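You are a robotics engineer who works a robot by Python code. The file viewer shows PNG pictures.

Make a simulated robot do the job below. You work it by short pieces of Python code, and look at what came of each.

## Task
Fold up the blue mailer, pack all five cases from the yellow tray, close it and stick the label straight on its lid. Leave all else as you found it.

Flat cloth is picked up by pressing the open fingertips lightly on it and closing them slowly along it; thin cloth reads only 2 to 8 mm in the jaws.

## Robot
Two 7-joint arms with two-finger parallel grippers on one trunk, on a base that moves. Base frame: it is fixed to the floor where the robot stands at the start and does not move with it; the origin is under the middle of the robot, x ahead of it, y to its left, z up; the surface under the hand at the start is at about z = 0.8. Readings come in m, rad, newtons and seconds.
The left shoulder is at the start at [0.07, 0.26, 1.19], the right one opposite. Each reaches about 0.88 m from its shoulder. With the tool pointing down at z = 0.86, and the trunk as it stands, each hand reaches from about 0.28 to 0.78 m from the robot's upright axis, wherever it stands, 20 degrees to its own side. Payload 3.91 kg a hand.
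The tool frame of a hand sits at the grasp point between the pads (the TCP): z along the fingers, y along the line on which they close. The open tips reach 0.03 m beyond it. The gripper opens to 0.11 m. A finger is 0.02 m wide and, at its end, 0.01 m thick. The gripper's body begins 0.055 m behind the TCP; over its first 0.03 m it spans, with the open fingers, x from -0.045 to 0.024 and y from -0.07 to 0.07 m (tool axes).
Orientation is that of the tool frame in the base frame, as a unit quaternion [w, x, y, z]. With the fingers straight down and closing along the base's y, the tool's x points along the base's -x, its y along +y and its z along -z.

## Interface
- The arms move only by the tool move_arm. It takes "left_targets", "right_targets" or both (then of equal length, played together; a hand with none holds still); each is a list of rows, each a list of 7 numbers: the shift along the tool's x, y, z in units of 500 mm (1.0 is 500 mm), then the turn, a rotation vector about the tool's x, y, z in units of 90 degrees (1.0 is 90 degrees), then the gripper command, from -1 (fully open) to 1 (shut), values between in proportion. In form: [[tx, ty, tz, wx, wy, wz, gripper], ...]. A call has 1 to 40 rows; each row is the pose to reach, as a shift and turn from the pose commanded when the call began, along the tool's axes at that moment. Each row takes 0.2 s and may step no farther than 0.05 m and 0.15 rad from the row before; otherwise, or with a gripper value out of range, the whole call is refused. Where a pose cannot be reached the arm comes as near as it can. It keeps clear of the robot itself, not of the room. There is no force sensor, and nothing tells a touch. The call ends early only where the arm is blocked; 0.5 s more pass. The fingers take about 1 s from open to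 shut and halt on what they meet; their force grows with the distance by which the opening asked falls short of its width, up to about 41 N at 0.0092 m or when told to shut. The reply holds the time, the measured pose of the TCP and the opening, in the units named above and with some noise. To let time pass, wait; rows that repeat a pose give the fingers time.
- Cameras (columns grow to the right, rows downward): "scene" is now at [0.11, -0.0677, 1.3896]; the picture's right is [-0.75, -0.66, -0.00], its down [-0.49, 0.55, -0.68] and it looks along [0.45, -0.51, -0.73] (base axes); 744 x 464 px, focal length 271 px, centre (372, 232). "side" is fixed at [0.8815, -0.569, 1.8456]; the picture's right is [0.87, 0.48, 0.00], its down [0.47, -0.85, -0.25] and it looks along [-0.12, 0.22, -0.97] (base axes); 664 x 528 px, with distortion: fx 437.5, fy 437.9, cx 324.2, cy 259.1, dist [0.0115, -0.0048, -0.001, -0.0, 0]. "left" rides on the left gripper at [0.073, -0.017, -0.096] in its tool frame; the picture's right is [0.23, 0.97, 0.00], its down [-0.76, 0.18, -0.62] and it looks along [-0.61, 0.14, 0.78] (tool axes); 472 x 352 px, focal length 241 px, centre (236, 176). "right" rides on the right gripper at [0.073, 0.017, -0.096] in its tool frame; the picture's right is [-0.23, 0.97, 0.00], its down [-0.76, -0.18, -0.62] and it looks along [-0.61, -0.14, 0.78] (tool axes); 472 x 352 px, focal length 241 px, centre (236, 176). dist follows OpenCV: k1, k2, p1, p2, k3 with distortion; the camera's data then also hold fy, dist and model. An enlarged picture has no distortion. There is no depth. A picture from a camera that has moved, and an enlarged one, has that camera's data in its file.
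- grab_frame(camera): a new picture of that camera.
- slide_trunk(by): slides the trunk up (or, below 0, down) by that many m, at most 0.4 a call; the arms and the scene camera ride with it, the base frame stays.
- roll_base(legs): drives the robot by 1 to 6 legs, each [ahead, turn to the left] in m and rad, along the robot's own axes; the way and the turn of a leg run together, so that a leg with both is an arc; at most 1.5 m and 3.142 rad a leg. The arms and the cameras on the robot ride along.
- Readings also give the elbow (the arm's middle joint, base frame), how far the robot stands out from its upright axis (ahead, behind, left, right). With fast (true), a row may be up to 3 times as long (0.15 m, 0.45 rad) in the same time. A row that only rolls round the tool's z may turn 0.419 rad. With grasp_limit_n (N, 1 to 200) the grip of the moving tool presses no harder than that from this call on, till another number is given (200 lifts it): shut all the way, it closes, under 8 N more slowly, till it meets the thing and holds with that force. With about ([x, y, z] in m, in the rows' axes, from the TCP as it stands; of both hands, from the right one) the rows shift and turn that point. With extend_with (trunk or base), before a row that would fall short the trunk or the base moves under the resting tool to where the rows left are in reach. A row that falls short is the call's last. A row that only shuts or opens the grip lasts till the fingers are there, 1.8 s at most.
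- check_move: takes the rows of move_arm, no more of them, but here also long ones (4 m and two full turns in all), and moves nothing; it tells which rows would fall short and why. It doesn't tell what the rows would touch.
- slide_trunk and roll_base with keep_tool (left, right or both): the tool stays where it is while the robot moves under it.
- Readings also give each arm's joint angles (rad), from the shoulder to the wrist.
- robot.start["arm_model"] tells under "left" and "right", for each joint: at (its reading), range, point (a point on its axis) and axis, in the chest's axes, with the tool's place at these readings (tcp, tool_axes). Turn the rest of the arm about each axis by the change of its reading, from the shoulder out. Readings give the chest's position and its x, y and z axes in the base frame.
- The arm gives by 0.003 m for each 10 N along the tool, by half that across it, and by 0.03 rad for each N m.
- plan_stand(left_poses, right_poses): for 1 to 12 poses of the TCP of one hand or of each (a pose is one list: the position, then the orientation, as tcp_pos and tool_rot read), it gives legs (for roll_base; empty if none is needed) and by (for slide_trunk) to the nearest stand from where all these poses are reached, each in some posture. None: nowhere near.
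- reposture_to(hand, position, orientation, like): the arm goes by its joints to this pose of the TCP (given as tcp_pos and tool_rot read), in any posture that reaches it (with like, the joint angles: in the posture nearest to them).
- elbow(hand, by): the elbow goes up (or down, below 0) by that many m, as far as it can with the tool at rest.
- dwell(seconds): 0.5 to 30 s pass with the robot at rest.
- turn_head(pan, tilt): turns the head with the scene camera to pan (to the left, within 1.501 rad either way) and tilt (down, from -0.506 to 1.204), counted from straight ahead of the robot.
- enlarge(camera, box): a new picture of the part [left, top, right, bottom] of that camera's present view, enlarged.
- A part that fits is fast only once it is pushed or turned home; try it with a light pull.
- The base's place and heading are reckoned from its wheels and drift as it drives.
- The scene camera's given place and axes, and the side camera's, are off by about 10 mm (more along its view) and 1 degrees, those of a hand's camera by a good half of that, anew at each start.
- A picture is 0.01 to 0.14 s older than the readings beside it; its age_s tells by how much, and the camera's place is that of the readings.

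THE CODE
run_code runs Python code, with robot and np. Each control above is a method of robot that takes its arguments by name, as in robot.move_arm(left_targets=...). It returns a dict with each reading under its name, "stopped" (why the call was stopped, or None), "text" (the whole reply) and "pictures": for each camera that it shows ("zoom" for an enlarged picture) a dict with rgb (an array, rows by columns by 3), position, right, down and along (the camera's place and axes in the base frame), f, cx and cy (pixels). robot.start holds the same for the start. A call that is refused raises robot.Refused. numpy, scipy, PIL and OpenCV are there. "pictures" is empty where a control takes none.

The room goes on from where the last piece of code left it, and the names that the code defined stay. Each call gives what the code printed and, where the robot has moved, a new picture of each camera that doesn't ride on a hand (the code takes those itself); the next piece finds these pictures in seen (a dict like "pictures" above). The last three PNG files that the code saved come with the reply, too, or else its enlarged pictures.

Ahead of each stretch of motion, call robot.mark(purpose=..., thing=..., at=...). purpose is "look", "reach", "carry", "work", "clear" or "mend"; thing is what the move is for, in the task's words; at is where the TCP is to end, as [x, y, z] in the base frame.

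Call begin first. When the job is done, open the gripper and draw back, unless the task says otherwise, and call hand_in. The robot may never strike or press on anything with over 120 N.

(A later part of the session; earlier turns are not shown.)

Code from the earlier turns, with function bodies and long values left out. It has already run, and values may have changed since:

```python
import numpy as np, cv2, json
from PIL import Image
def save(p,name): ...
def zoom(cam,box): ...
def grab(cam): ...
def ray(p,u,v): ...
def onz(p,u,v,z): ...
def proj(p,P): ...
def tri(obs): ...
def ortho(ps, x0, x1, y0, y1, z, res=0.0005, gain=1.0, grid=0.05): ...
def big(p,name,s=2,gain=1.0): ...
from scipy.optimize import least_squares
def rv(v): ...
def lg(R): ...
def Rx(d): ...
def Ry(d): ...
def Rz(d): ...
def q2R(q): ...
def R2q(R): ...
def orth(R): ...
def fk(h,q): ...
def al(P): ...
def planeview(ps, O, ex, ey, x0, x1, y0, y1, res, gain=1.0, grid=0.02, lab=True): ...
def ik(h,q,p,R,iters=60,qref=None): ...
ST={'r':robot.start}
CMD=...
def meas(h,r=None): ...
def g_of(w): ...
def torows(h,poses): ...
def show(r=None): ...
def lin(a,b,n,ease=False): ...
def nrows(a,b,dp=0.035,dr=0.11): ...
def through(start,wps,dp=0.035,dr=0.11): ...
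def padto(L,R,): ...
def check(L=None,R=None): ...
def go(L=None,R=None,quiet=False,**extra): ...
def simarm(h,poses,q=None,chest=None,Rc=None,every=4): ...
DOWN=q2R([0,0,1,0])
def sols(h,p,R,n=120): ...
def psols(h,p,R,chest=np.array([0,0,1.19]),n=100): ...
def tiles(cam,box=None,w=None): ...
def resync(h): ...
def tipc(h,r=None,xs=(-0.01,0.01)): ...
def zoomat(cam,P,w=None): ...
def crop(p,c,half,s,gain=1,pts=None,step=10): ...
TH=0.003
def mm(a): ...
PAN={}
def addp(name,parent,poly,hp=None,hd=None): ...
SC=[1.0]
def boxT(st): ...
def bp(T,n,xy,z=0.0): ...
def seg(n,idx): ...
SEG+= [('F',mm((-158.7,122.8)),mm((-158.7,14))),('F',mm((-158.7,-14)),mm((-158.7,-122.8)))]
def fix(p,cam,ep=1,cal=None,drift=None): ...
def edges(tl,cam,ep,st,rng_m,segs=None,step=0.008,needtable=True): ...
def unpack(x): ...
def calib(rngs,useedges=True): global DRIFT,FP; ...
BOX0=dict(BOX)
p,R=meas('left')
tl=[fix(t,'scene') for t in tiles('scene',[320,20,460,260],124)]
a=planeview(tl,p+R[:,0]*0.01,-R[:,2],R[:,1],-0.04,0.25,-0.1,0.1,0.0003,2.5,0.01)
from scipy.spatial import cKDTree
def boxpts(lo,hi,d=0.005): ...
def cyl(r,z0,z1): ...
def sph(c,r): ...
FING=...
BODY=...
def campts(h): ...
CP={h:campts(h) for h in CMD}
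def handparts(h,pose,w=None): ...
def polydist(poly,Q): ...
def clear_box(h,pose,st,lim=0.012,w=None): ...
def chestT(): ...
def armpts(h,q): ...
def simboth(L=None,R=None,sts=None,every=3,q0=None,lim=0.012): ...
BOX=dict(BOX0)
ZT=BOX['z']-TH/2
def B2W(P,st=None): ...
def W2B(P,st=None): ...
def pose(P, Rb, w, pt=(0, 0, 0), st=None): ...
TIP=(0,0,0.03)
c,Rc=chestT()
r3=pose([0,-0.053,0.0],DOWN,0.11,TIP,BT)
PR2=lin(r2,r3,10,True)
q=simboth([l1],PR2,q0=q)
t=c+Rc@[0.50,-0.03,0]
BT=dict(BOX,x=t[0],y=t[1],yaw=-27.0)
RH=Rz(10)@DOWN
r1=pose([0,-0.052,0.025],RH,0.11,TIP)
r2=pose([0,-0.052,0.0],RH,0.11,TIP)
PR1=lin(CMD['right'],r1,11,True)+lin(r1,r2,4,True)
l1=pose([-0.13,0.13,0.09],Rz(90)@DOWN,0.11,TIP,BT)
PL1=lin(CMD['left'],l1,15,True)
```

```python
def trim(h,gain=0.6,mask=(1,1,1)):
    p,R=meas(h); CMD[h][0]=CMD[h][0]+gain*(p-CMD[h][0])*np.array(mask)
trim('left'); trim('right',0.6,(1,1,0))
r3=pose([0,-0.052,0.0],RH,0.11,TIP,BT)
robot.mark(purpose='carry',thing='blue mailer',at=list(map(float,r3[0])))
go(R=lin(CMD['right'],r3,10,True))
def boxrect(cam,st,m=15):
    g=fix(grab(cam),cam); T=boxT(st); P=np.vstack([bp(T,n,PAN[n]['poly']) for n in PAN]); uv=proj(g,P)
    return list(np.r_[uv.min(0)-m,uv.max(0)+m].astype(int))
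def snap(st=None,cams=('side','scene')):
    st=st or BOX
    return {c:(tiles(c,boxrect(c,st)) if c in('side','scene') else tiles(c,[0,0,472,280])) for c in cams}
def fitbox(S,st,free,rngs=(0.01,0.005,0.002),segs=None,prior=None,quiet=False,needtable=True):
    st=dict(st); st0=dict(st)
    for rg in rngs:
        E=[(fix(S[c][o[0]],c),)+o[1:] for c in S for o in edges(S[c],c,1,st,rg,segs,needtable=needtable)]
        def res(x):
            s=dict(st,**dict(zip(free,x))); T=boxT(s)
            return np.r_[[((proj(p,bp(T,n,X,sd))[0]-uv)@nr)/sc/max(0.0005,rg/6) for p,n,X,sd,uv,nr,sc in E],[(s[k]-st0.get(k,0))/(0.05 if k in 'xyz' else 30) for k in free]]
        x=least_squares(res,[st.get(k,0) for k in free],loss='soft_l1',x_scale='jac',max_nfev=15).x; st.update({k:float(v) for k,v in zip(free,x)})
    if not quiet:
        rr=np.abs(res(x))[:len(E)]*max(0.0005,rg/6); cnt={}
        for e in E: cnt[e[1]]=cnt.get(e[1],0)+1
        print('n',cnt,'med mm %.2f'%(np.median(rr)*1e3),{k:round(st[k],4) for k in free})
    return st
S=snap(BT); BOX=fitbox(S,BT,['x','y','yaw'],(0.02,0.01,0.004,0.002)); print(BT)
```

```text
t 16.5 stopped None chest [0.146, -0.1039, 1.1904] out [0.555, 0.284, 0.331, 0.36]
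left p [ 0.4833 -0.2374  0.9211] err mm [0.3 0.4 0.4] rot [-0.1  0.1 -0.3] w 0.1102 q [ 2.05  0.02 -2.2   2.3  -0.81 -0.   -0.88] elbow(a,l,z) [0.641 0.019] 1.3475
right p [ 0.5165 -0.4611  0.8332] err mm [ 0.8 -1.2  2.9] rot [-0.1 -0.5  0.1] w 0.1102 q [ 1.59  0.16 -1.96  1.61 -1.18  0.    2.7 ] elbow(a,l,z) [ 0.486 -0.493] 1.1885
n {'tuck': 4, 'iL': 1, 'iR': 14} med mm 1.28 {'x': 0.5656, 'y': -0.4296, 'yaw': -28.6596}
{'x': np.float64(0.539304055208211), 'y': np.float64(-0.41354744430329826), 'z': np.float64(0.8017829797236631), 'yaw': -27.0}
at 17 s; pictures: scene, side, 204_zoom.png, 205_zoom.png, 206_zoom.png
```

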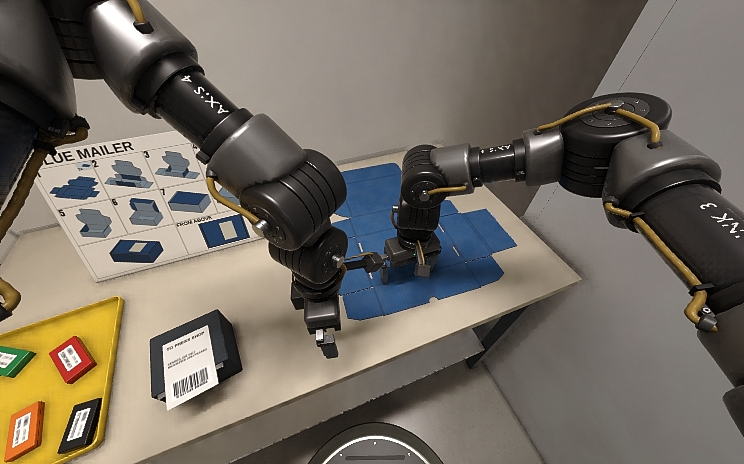

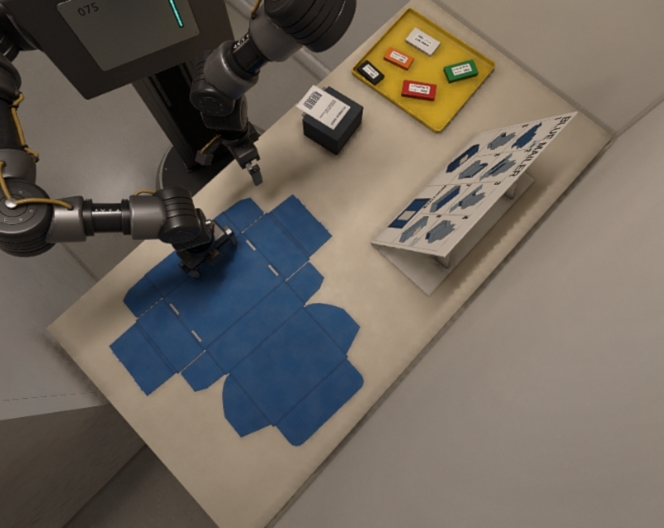

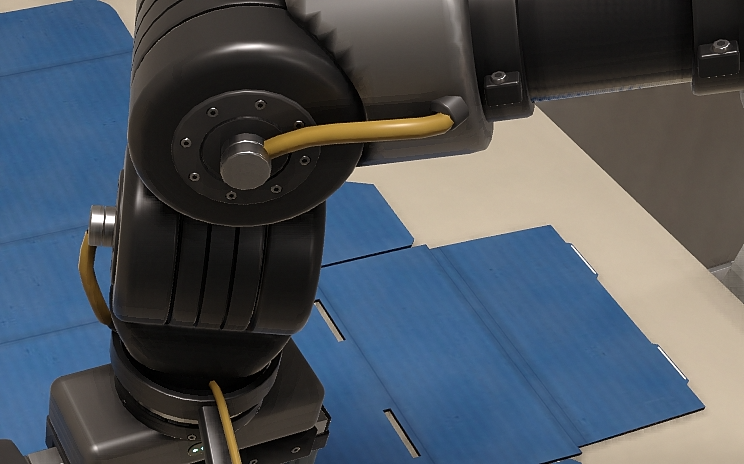

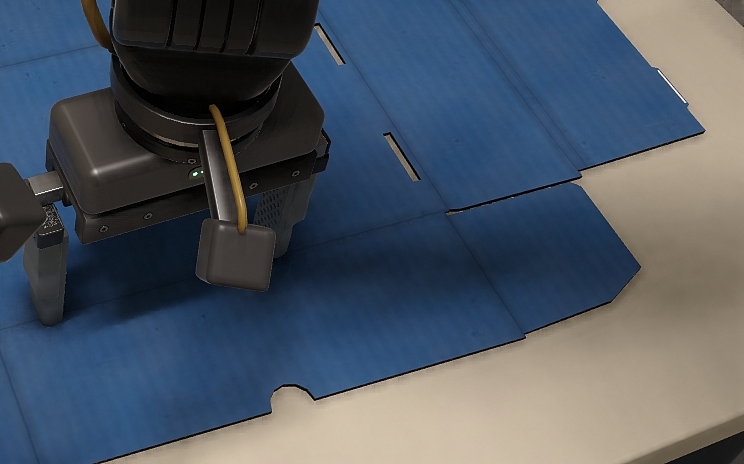

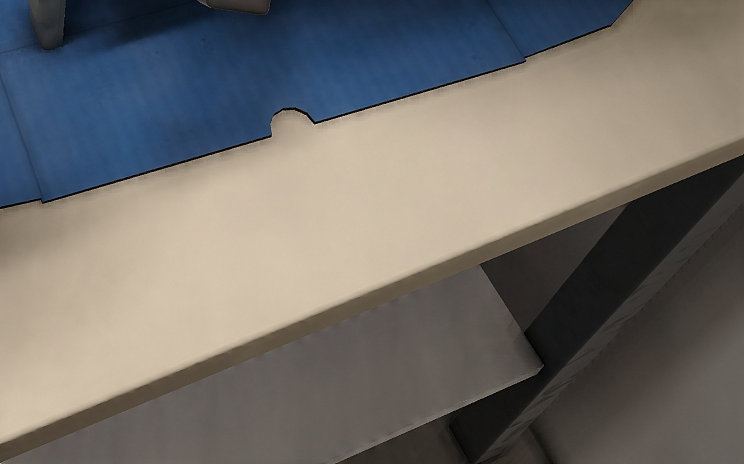

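```python
def blank(name='a.png'): Image.fromarray(np.zeros((8,8,3),np.uint8)).save(name)
g=fix(grab('side'),'side')
A=np.array([onz(g,u,v,ZT+TH) for u,v in[(294,194),(332,236),(147,395),(109,347)]]); c_=A.mean(0); d=(A[0]+A[1]-A[2]-A[3])
st=dict(BOX0,x=c_[0],y=c_[1],yaw=np.degrees(np.arctan2(d[1],d[0]))-90)
S=snap(st); BOX=fitbox(S,st,['x','y','yaw'])
def overlay(p,cam,st,s=1,gain=1.3,names=None):
    q=fix(p,cam); im=np.clip(cv2.resize(p['rgb'],None,fx=s,fy=s,interpolation=cv2.INTER_CUBIC)*gain,0,255).astype(np.uint8); T=boxT(st)
    for n in names or PAN:
        P=PAN[n]['poly']; sd=np.sign((q['position']-bp(T,n,P[0])[0])@T[n][0][:,2])*TH/2; W=bp(T,n,P,sd)
        if ((W-q['position'])@q['along']<0.01).any(): continue
        uv=(proj(q,W)+0.5)*s-0.5; cv2.polylines(im,[np.round(uv*16).astype(np.int32)],True,(255,60,0),1,cv2.LINE_AA,4)
    return im
def view(st=None,ov=True,gain=1.3,m=12):
    st=st or BOX
    for cam,nm in(('side','a.png'),('scene','b.png')):
        b=boxrect(cam,st,m); W,H=(664,528) if cam=='side' else (744,464); b=[max(0,b[0]),max(0,b[1]),min(W,b[2]),min(H,b[3])]
        z=zoom(cam,b); Image.fromarray(overlay(z,cam,st,2,gain,None if ov else ['base'])).save(nm)
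view()
print('holder in box',W2B(meas('right')[0]), al([BOX['x'],BOX['y'],0]))
```

```text
n {'F': 41, 'tuck': 59, 'eBL': 15, 'eFL': 30, 'wL': 19, 'iL': 26, 'eBR': 20, 'eFR': 30, 'wR': 19, 'iR': 52} med mm 0.13 {'x': 0.5756, 'y': -0.5173, 'yaw': -18.9379}
holder in box [-0.0741  0.034   0.0329] [ 0.6868 -0.3567]
at 17 s; pictures: a.png, b.png
```

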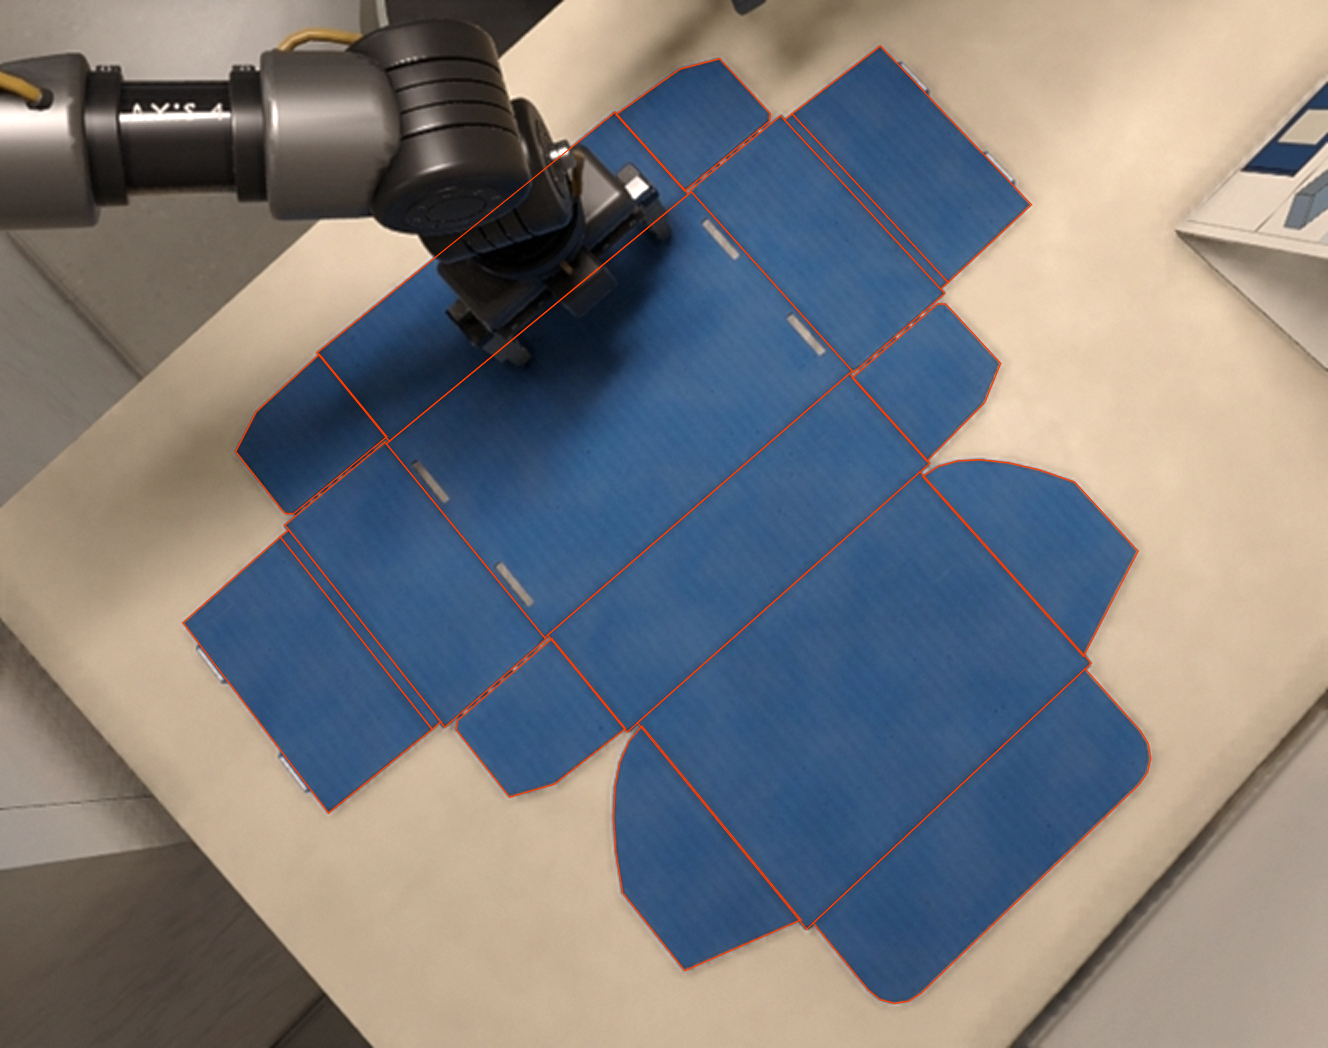

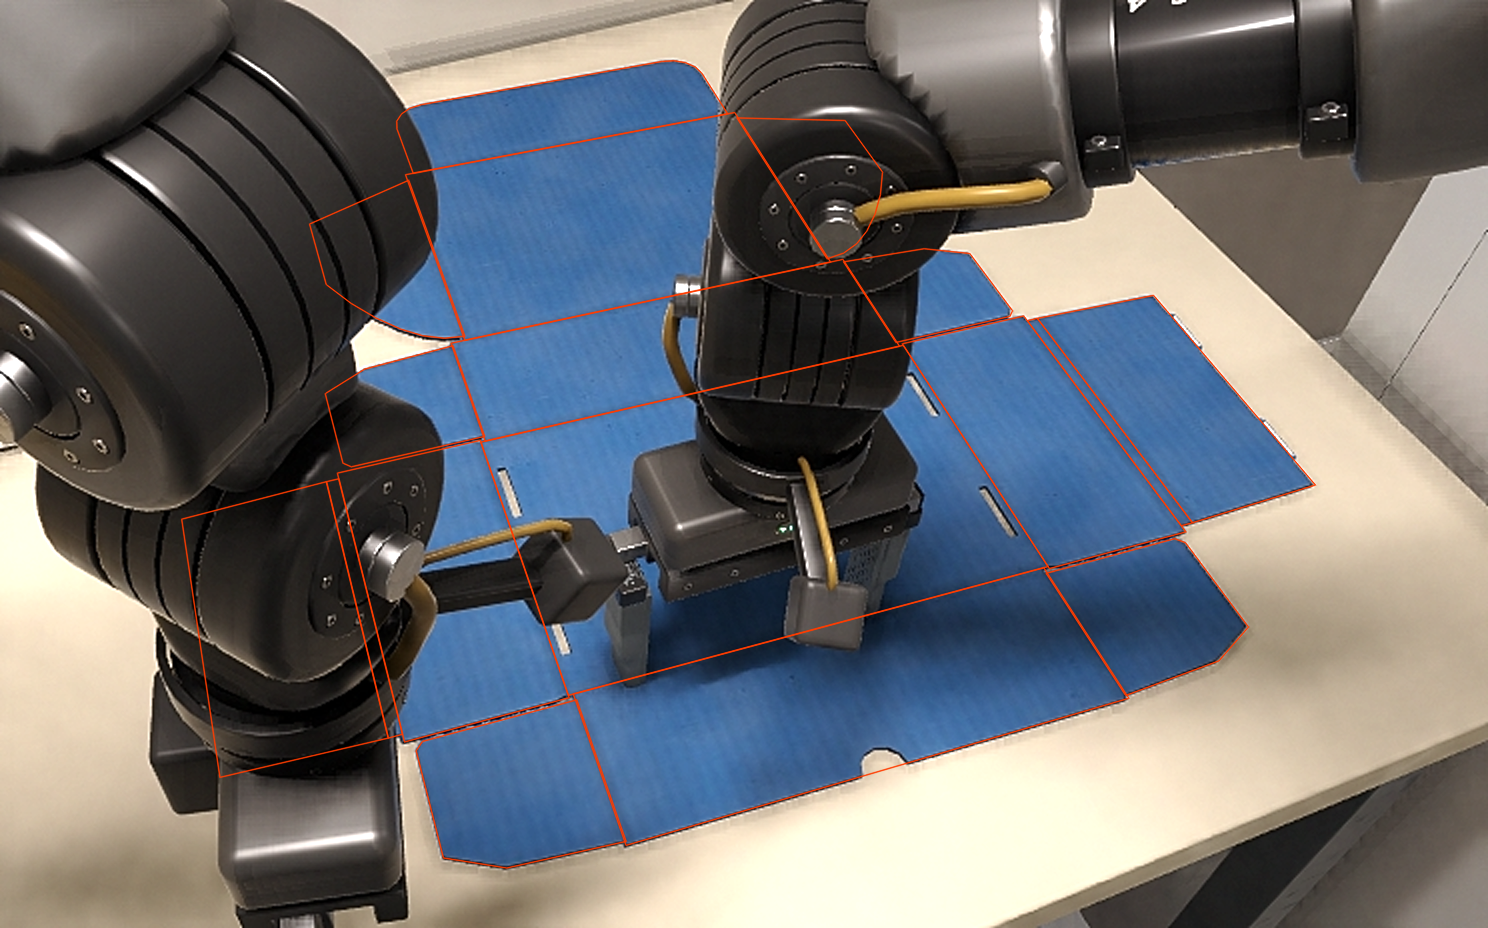

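```python
K=SC[0]
def ss(x): x=np.clip(x,0,1); return x*x*(3-2*x)
def front_pose(th,dr=-0.0025,e=-0.0008,Y=0.10,dz=0):
    a=np.radians(th); r=0.0774*K+dr
    P=np.array([-0.0813*K-r*np.cos(a)+e*np.sin(a),Y,TH/2+r*np.sin(a)+e*np.cos(a)+dz])
    Rb=Rx(-10*ss((th-30)/50))@Ry(-3)@Rz(90)@DOWN
    return pose(P,Rb,0.11,(0,0.055,0.03))
print((Rx(-10)@DOWN)[:,2])
h0=[CMD['right'][0]+[0,0,0.012],CMD['right'][1],-1.0]
h1=pose([0,-0.048,0.012],RH,0.11,TIP); h2=pose([0,-0.048,0.003-0.009],RH,0.11,TIP)
PR=lin(CMD['right'],h0,1)+lin(h0,h1,5,True)+lin(h1,h2,3)
f1=front_pose(0,0.006,dz=0.02); f2=front_pose(0,0.004,dz=-0.0008)
PL=lin(CMD['left'],f1,9,True)+lin(f1,f2,4,True)
q=simboth(PL,PR,[BOX])
ths=[0,3,8,15,25,35,45,55,65,75,85,95,103,110]
q=simboth([front_pose(t) for t in ths],[h2],[dict(BOX,F=t) for t in ths],q0=q,every=2)
check(PL+[front_pose(t) for t in ths],PR); blank()
```

```text
[ 0.     -0.1736 -0.9848]
0  hh 0.056  l q[ 2.   0.  -2.2  2.3 -0.8  0.  -0.9] lmin -0.23 {} r q[ 1.6  0.2 -1.9  1.6 -1.2  0.   2.7] lmin -0.57 {'f+:base': 9.0, 'f+:F': 9.0, 'f-:base': 9.0, 'f-:F': 9.0}
3  hh 0.061  l q[ 2.  -0.1 -2.2  2.1 -0.8  0.1 -0.9] lmin -0.28 {} r q[ 1.6  0.2 -2.   1.4 -1.2  0.1  2.4] lmin -0.58 {'f+:base': 9.0, 'f-:base': 9.0}
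6  hh 0.044  l q[ 1.9 -0.2 -2.2  1.8 -0.8  0.1 -0.9] lmin -0.33 {} r q[ 1.6  0.2 -2.1  1.2 -1.1  0.2  2.2] lmin -0.58 {'f+:base': 3.0, 'f+:table': 6.0, 'f-:base': 3.0, 'f-:table': 6.0}
9  hh 0.020  l q[ 1.8 -0.2 -2.3  1.7 -0.8  0.1 -1. ] lmin -0.35 {} r q[ 1.6  0.2 -2.1  1.2 -1.1  0.2  2.2] lmin -0.57 {'f+:base': -1.5, 'f+:table': -6.0, 'f-:base': -1.5, 'f-:oR': 11.7, 'f-:table': -6.0}
12  hh 0.019  l q[ 1.8 -0.2 -2.3  1.7 -0.8  0.1 -1. ] lmin -0.35 {'f+:F': 4.0, 'f+:table': -0.6, 'f-:base': 2.7, 'f-:table': 5.7} r q[ 1.6  0.2 -2.1  1.2 -1.1  0.2  2.2] lmin -0.57 {'f+:base': -1.5, 'f+:table': -6.0, 'f-:base': -1.5, 'f-:oR': 11.7, 'f-:table': -6.0}
0  hh 0.018  l q[ 1.8 -0.2 -2.3  1.6 -0.8  0.1 -1. ] lmin -0.35 {'f+:F': -0.7, 'f+:table': 0.2, 'f-:base': 3.5, 'f-:table': 6.5} r q[ 1.6  0.2 -2.1  1.2 -1.1  0.2  2.2] lmin -0.57 {'f+:base': -1.5, 'f+:table': -6.0, 'f-:base': -1.5, 'f-:oR': 11.7, 'f-:table': -6.0}
2  hh 0.018  l q[ 1.8 -0.2 -2.3  1.6 -0.8  0.2 -1. ] lmin -0.35 {'f+:F': -0.7, 'f+:table': 10.6} r q[ 1.6  0.2 -2.1  1.2 -1.1  0.2  2.2] lmin -0.57 {'f+:base': -1.5, 'f+:table': -6.0, 'f-:base': -1.5, 'f-:oR': 11.7, 'f-:table': -6.0}
4  hh 0.018  l q[ 1.9 -0.2 -2.3  1.7 -0.8  0.2 -1. ] lmin -0.35 {'f+:F': -0.7} r q[ 1.6  0.2 -2.1  1.2 -1.1  0.2  2.2] lmin -0.57 {'f+:base': -1.5, 'f+:table': -6.0, 'f-:base': -1.5, 'f-:oR': 11.7, 'f-:table': -6.0}
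6  hh 0.017  l q[ 1.9 -0.2 -2.2  1.7 -0.8  0.2 -1. ] lmin -0.35 {'f+:F': -1.0} r q[ 1.6  0.2 -2.1  1.2 -1.1  0.2  2.2] lmin -0.57 {'f+:base': -1.5, 'f+:table': -6.0, 'f-:base': -1.5, 'f-:oR': 11.7, 'f-:table': -6.0}
8  hh 0.013  l q[ 1.9 -0.1 -2.2  1.7 -0.7  0.2 -1.1] lmin -0.34 {'f+:F': -1.5} r q[ 1.6  0.2 -2.1  1.2 -1.1  0.2  2.2] lmin -0.57 {'f+:base': -1.5, 'f+:table': -6.0, 'f-:base': -1.5, 'f-:oR': 11.7, 'f-:table': -6.0}
10  hh 0.011  l q[ 1.9 -0.  -2.3  1.7 -0.7  0.2 -1.1] lmin -0.34 {'f+:F': -0.9, 'f+:eFL': 12.0} r q[ 1.6  0.2 -2.1  1.2 -1.1  0.2  2.2] lmin -0.57 {'f+:base': -1.5, 'f+:table': -6.0, 'f-:base': -1.5, 'f-:oR': 11.7, 'f-:table': -6.0}
12  hh 0.011  l q[ 1.9 -0.  -2.3  1.6 -0.7  0.2 -1.2] lmin -0.34 {'f+:F': -1.1, 'f+:eFL': 11.9} r q[ 1.6  0.2 -2.1  1.2 -1.1  0.2  2.2] lmin -0.57 {'f+:base': -1.5, 'f+:table': -6.0, 'f-:base': -1.5, 'f-:oR': 11.7, 'f-:table': -6.0}
13  hh 0.012  l q[ 1.9 -0.  -2.3  1.6 -0.7  0.2 -1.2] lmin -0.34 {'f+:F': -1.3, 'f+:eFL': 11.9} r q[ 1.6  0.2 -2.1  1.2 -1.1  0.2  2.2] lmin -0.57 {'f+:base': -1.5, 'f+:table': -6.0, 'f-:base': -1.5, 'f-:oR': 11.7, 'f-:table': -6.0}
every row is in reach
at 17 s; pictures: scene, side, a.png
```

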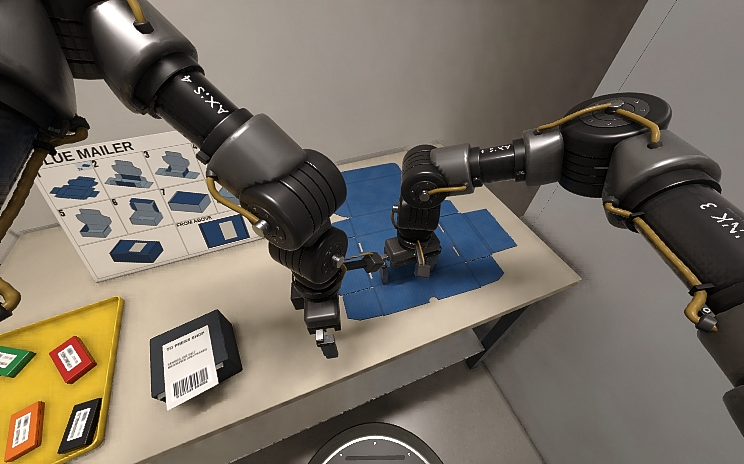

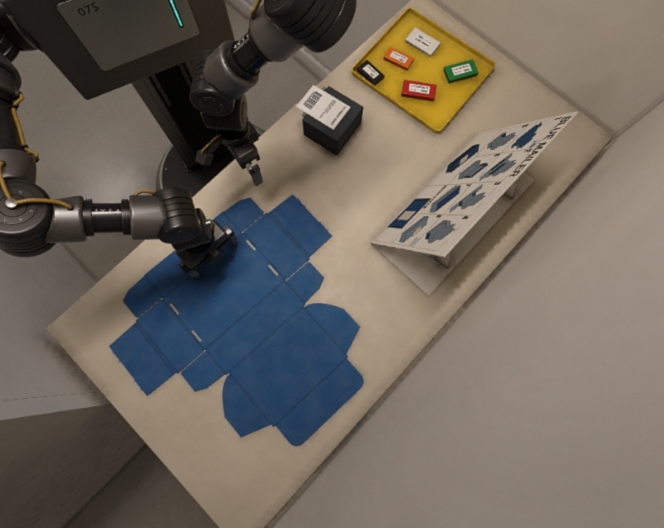

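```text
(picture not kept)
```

```python
def front_pose(th,dr=-0.0025,e=-0.0008,Y=0.108,dz=0):
    a=np.radians(th); r=0.0774*K+dr
    P=np.array([-0.0813*K-r*np.cos(a)+e*np.sin(a),Y,TH/2+r*np.sin(a)+e*np.cos(a)+dz])
    Rb=Rx(-14*ss((th-25)/55))@Ry(-3)@Rz(90)@DOWN
    return pose(P,Rb,0.11,(0,0.055,0.03))
h1=pose([0,-0.058,0.012],RH,0.11,TIP); h2=pose([0,-0.058,0.003-0.009],RH,0.11,TIP)
PR=lin(CMD['right'],h0,1)+lin(h0,h1,5,True)+lin(h1,h2,3)
f1=front_pose(0,0.006,dz=0.02); f2=front_pose(0,0.004,dz=-0.0012)
PL=lin(CMD['left'],f1,9,True)+lin(f1,f2,4,True)
robot.mark(purpose='reach',thing='front wall of the blue mailer',at=list(map(float,f2[0])))
go(PL,PR)
def toolpt(h,pt,r=None):
    p,R=meas(h,r); return p+R@np.array(pt,float)
S=snap(cams=('side','scene','left')); BOX=fitbox(S,BOX,['x','y','yaw'],(0.004,0.002))
print('pad edge',W2B(toolpt('left',(0,0.055,0.03)))*1e3,'holder',W2B(toolpt('right',TIP))*1e3)
P=toolpt('left',(0,0.055,0.03))
z=zoomat('left',P,130); Image.fromarray(overlay(z,'left',BOX,3,1.5)).save('a.png')
z=zoomat('scene',P); big(z,'b.png',2,1.5); big(grab('left'),'c.png',2,1.3)
```

```text
t 19.4 stopped None chest [0.1469, -0.1023, 1.1925] out [0.657, 0.284, 0.326, 0.382]
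left p [ 0.5059 -0.3799  0.8333] err mm [-1.  -0.3  0.7] rot [-0.1 -0.   0. ] w 0.1102 q [ 1.72 -0.17 -2.16  1.65 -0.97  0.06 -1.05] elbow(a,l,z) [ 0.635 -0.059] 1.233
right p [ 0.557  -0.5739  0.833 ] err mm [ 0.2 -1.7  8.7] rot [-0.1 -0.2  0.1] w 0.1098 q [ 1.62  0.18 -2.09  1.21 -1.1   0.22  2.19] elbow(a,l,z) [ 0.485 -0.5  ] 1.1941
n {'F': 36, 'tuck': 44, 'eBL': 24, 'eFL': 29, 'wL': 32, 'iL': 41, 'eBR': 12, 'eFR': 25, 'wR': 24, 'iR': 52} med mm 0.20 {'x': 0.5754, 'y': -0.517, 'yaw': -18.9712}
pad edge [-163.6428  106.9893    0.1313] holder [  1.2054 -59.7837   2.7173]
at 19 s; pictures: scene, side, a.png, b.png, c.png
```

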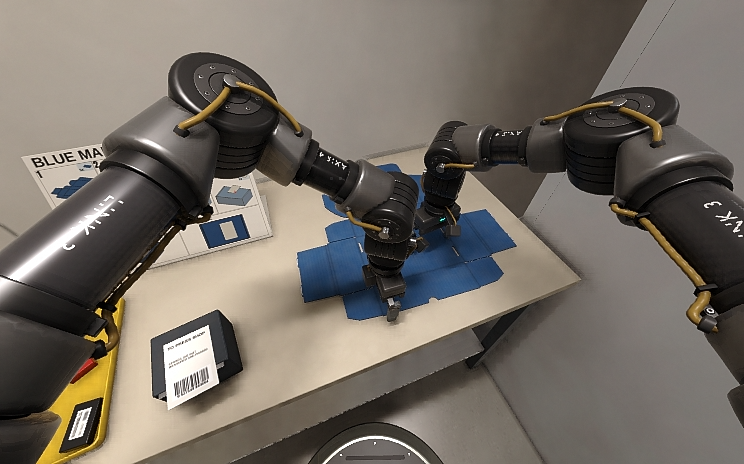

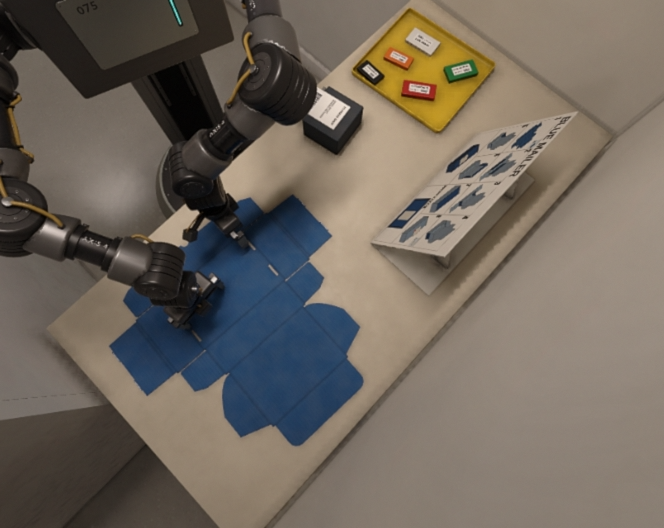

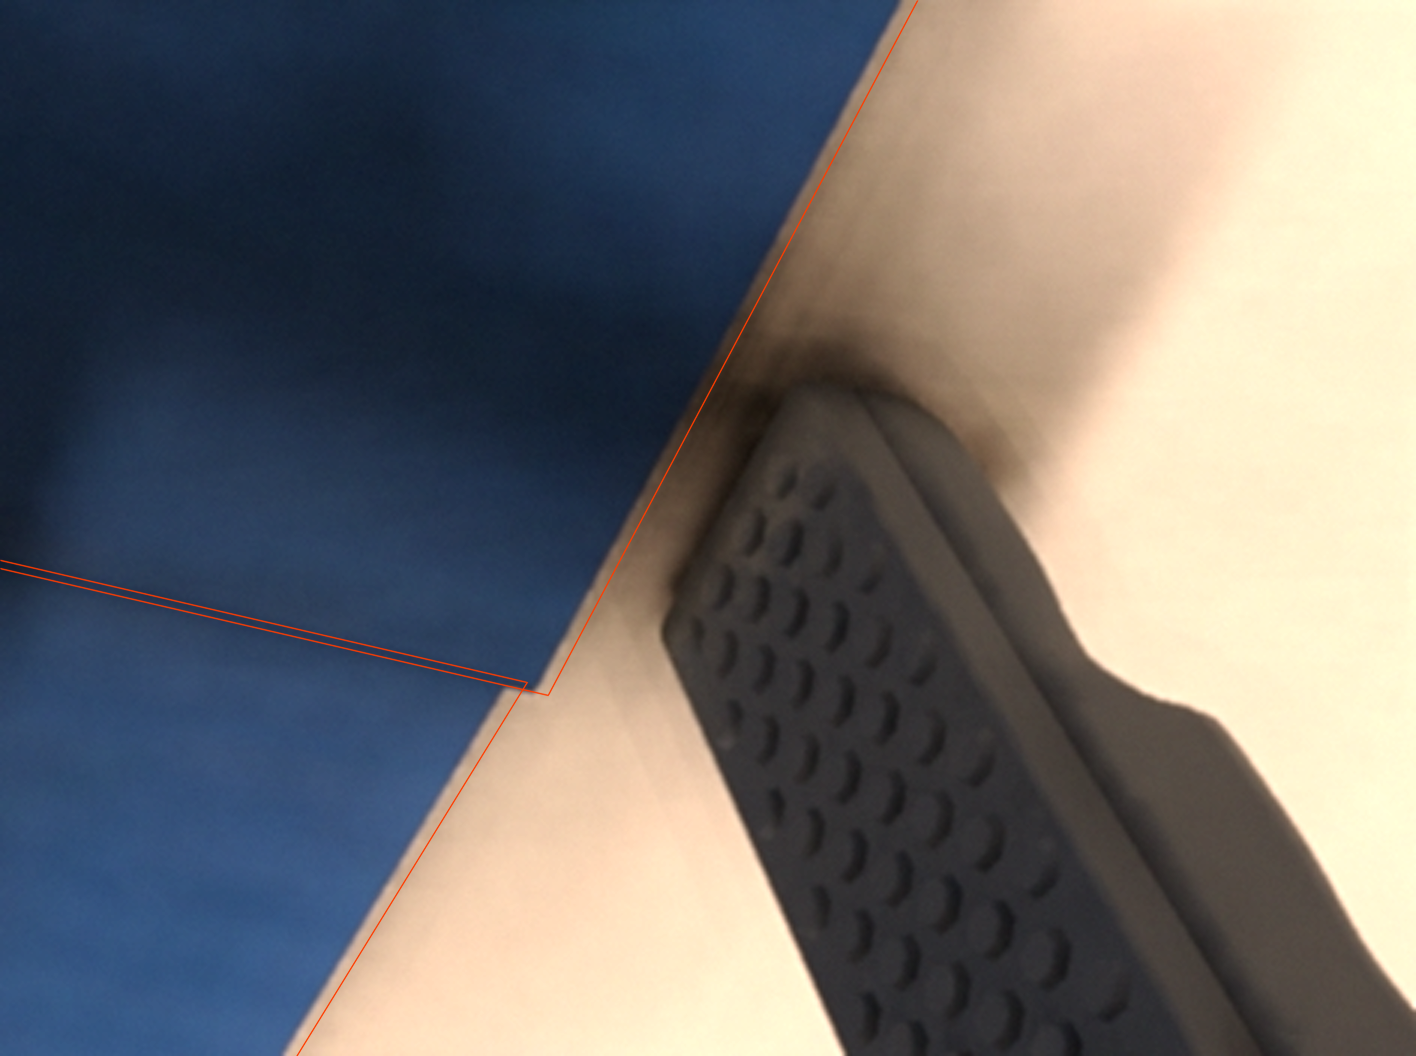

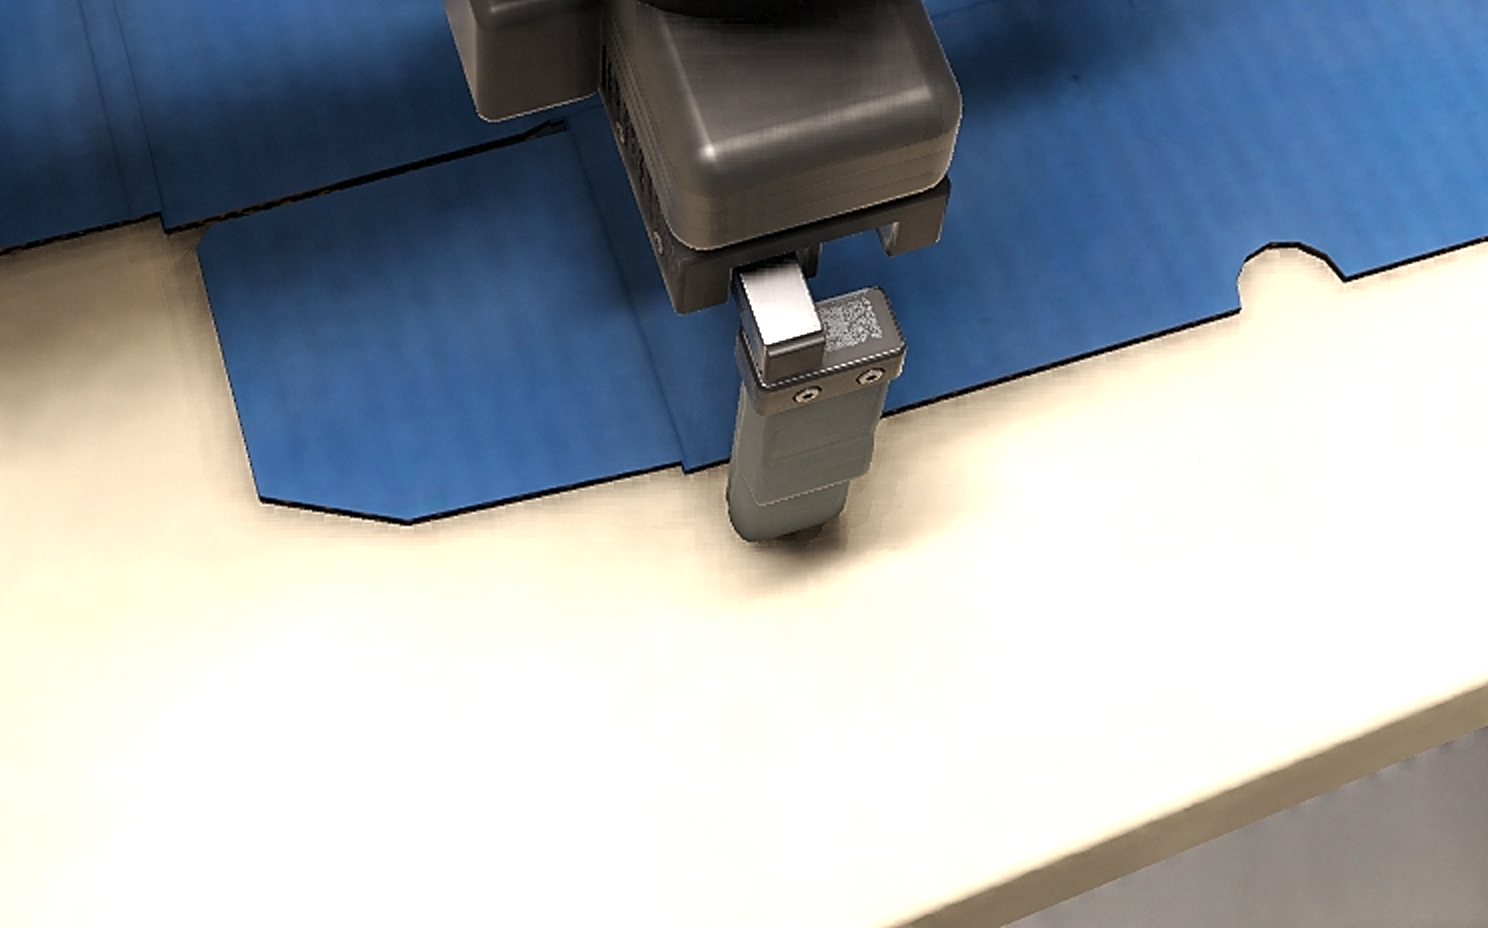

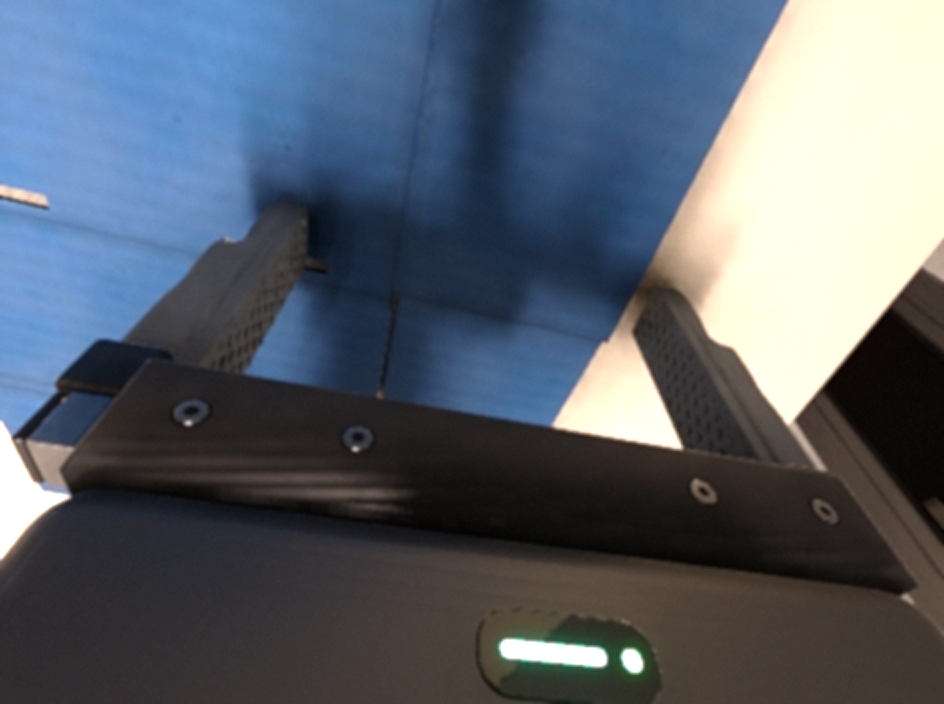

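```python
def shiftB(ps,d): return [ps[0]+Rz(BOX['yaw'])@np.array(d,float),ps[1],ps[2]]
OFF=[0.0013,0,0]
P=[shiftB(front_pose(0,0.0005,dz=-0.0008),OFF),shiftB(front_pose(0,dz=-0.0006),OFF)]+[shiftB(front_pose(t),OFF) for t in(1,4,9,15,21,26)]
robot.mark(purpose='work',thing='front wall of the blue mailer',at=list(map(float,P[-1][0])))
go(P)
S=snap(cams=('side','scene')); BOX=fitbox(S,BOX,['x','y','yaw'],(0.005,0.002),segs=[s for s in SEG if s[0] not in('F','eFL','eFR')])
P=toolpt('left',(0,0.055,0.03)); print(W2B(P)*1e3)
z=zoomat('left',P,200); big(z,'a.png',2,1.3)
z=zoomat('scene',B2W([-0.12,0,0]),220); Image.fromarray(overlay(z,'scene',dict(BOX,F=26),2,1.5)).save('b.png')
```

```text
t 22.1 stopped None chest [0.1471, -0.1024, 1.1925] out [0.657, 0.284, 0.325, 0.382]
left p [ 0.5208 -0.3857  0.8657] err mm [-0.3 -1.6 -1.1] rot [ 0.  -0.1  0. ] w 0.1102 q [ 1.79 -0.14 -2.13  1.65 -0.99  0.12 -1.08] elbow(a,l,z) [ 0.639 -0.048] 1.2579
right p [ 0.5575 -0.5738  0.833 ] err mm [ 0.7 -1.6  8.7] rot [-0.1 -0.3 -0.1] w 0.1099 q [ 1.61  0.18 -2.09  1.21 -1.1   0.21  2.2 ] elbow(a,l,z) [ 0.483 -0.501] 1.1933
n {'tuck': 33, 'eBL': 24, 'wL': 34, 'iL': 39, 'eBR': 12, 'wR': 21, 'iR': 52} med mm 0.18 {'x': 0.5763, 'y': -0.5172, 'yaw': -19.285}
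[-149.0781  105.4776   32.4716]
at 22 s; pictures: scene, side, a.png, b.png
```

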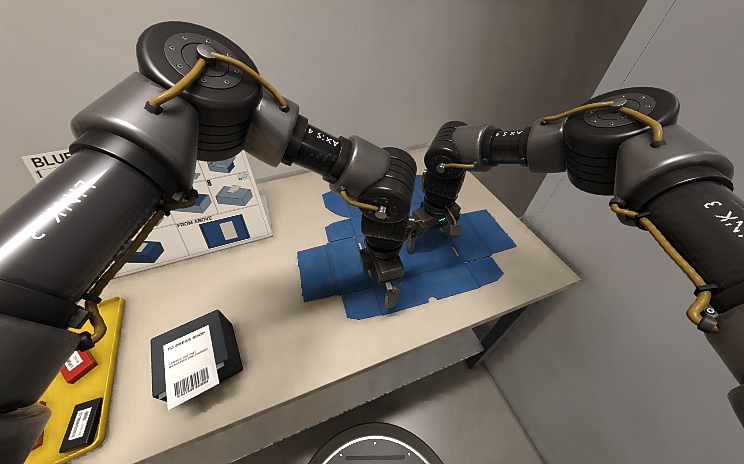

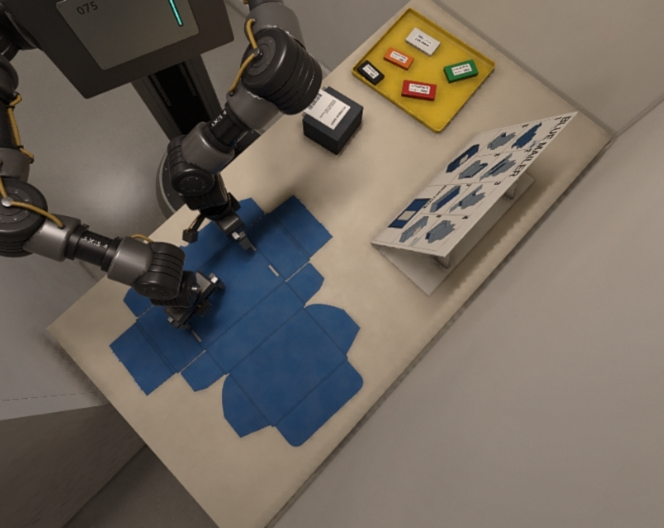

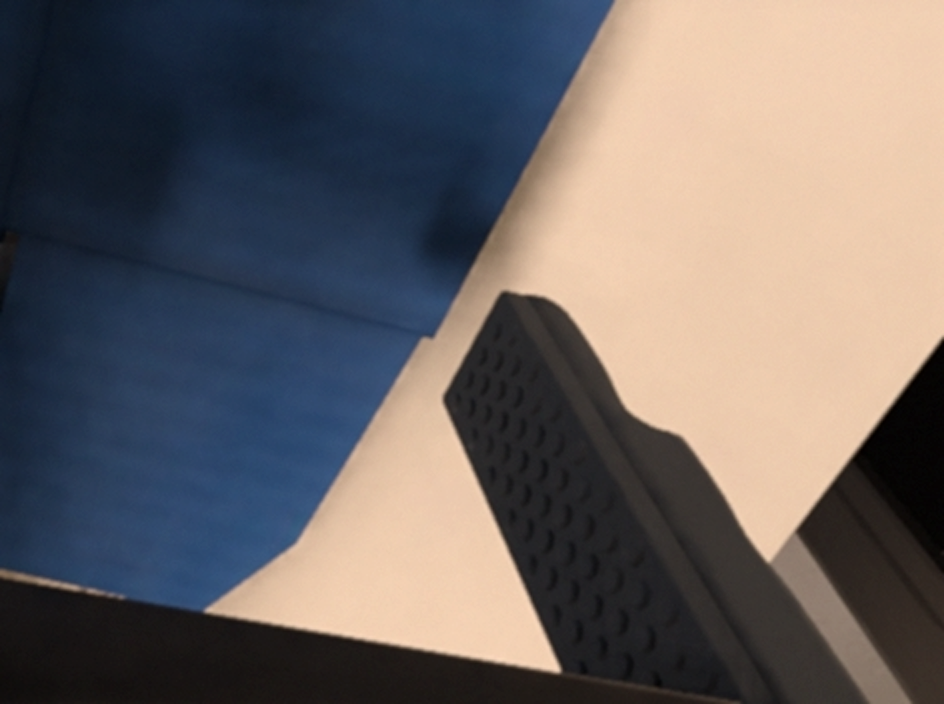

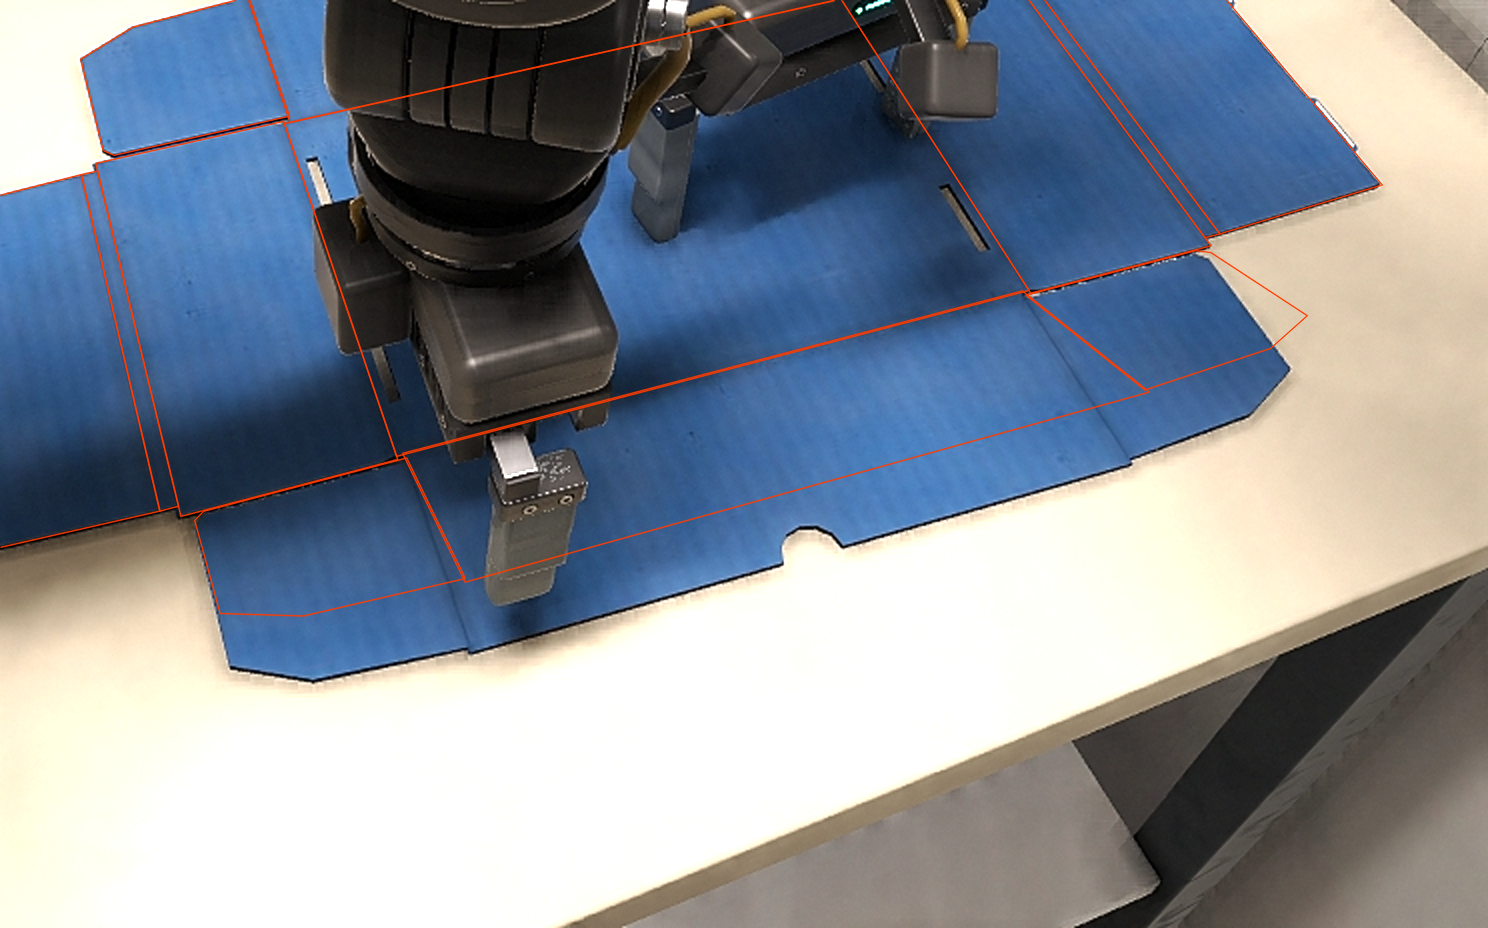

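```python
S=snap(cams=('side','scene','left'))
st=fitbox(S,BOX,['x','y','yaw','F','eFL','eFR','oL','oR'],(0.005,0.002))
st=fitbox({k:S[k] for k in('side','scene')},BOX,['x','y','yaw','F'],(0.005,0.002))
z=zoomat('scene',B2W([-0.155,0.03,0])); big(z,'a.png',2,1.3)
z=zoomat('right',B2W([-0.1,-0.1,0]),472); big(z,'b.png',2,1.3)
```

```text
n {'F': 42, 'tuck': 33, 'eBL': 26, 'eFL': 34, 'wL': 34, 'iL': 40, 'eBR': 12, 'eFR': 25, 'wR': 21, 'iR': 52} med mm 0.22 {'x': 0.5764, 'y': -0.5172, 'yaw': -19.2967, 'F': 0.0917, 'eFL': -0.8086, 'eFR': 0.3409, 'oL': 0.0169, 'oR': -0.0142}
n {'F': 31, 'tuck': 33, 'eBL': 24, 'eFL': 25, 'wL': 34, 'iL': 39, 'eBR': 12, 'eFR': 25, 'wR': 21, 'iR': 52} med mm 0.17 {'x': 0.5763, 'y': -0.5172, 'yaw': -19.2838, 'F': 0.6021}
at 22 s; pictures: a.png, b.png
```

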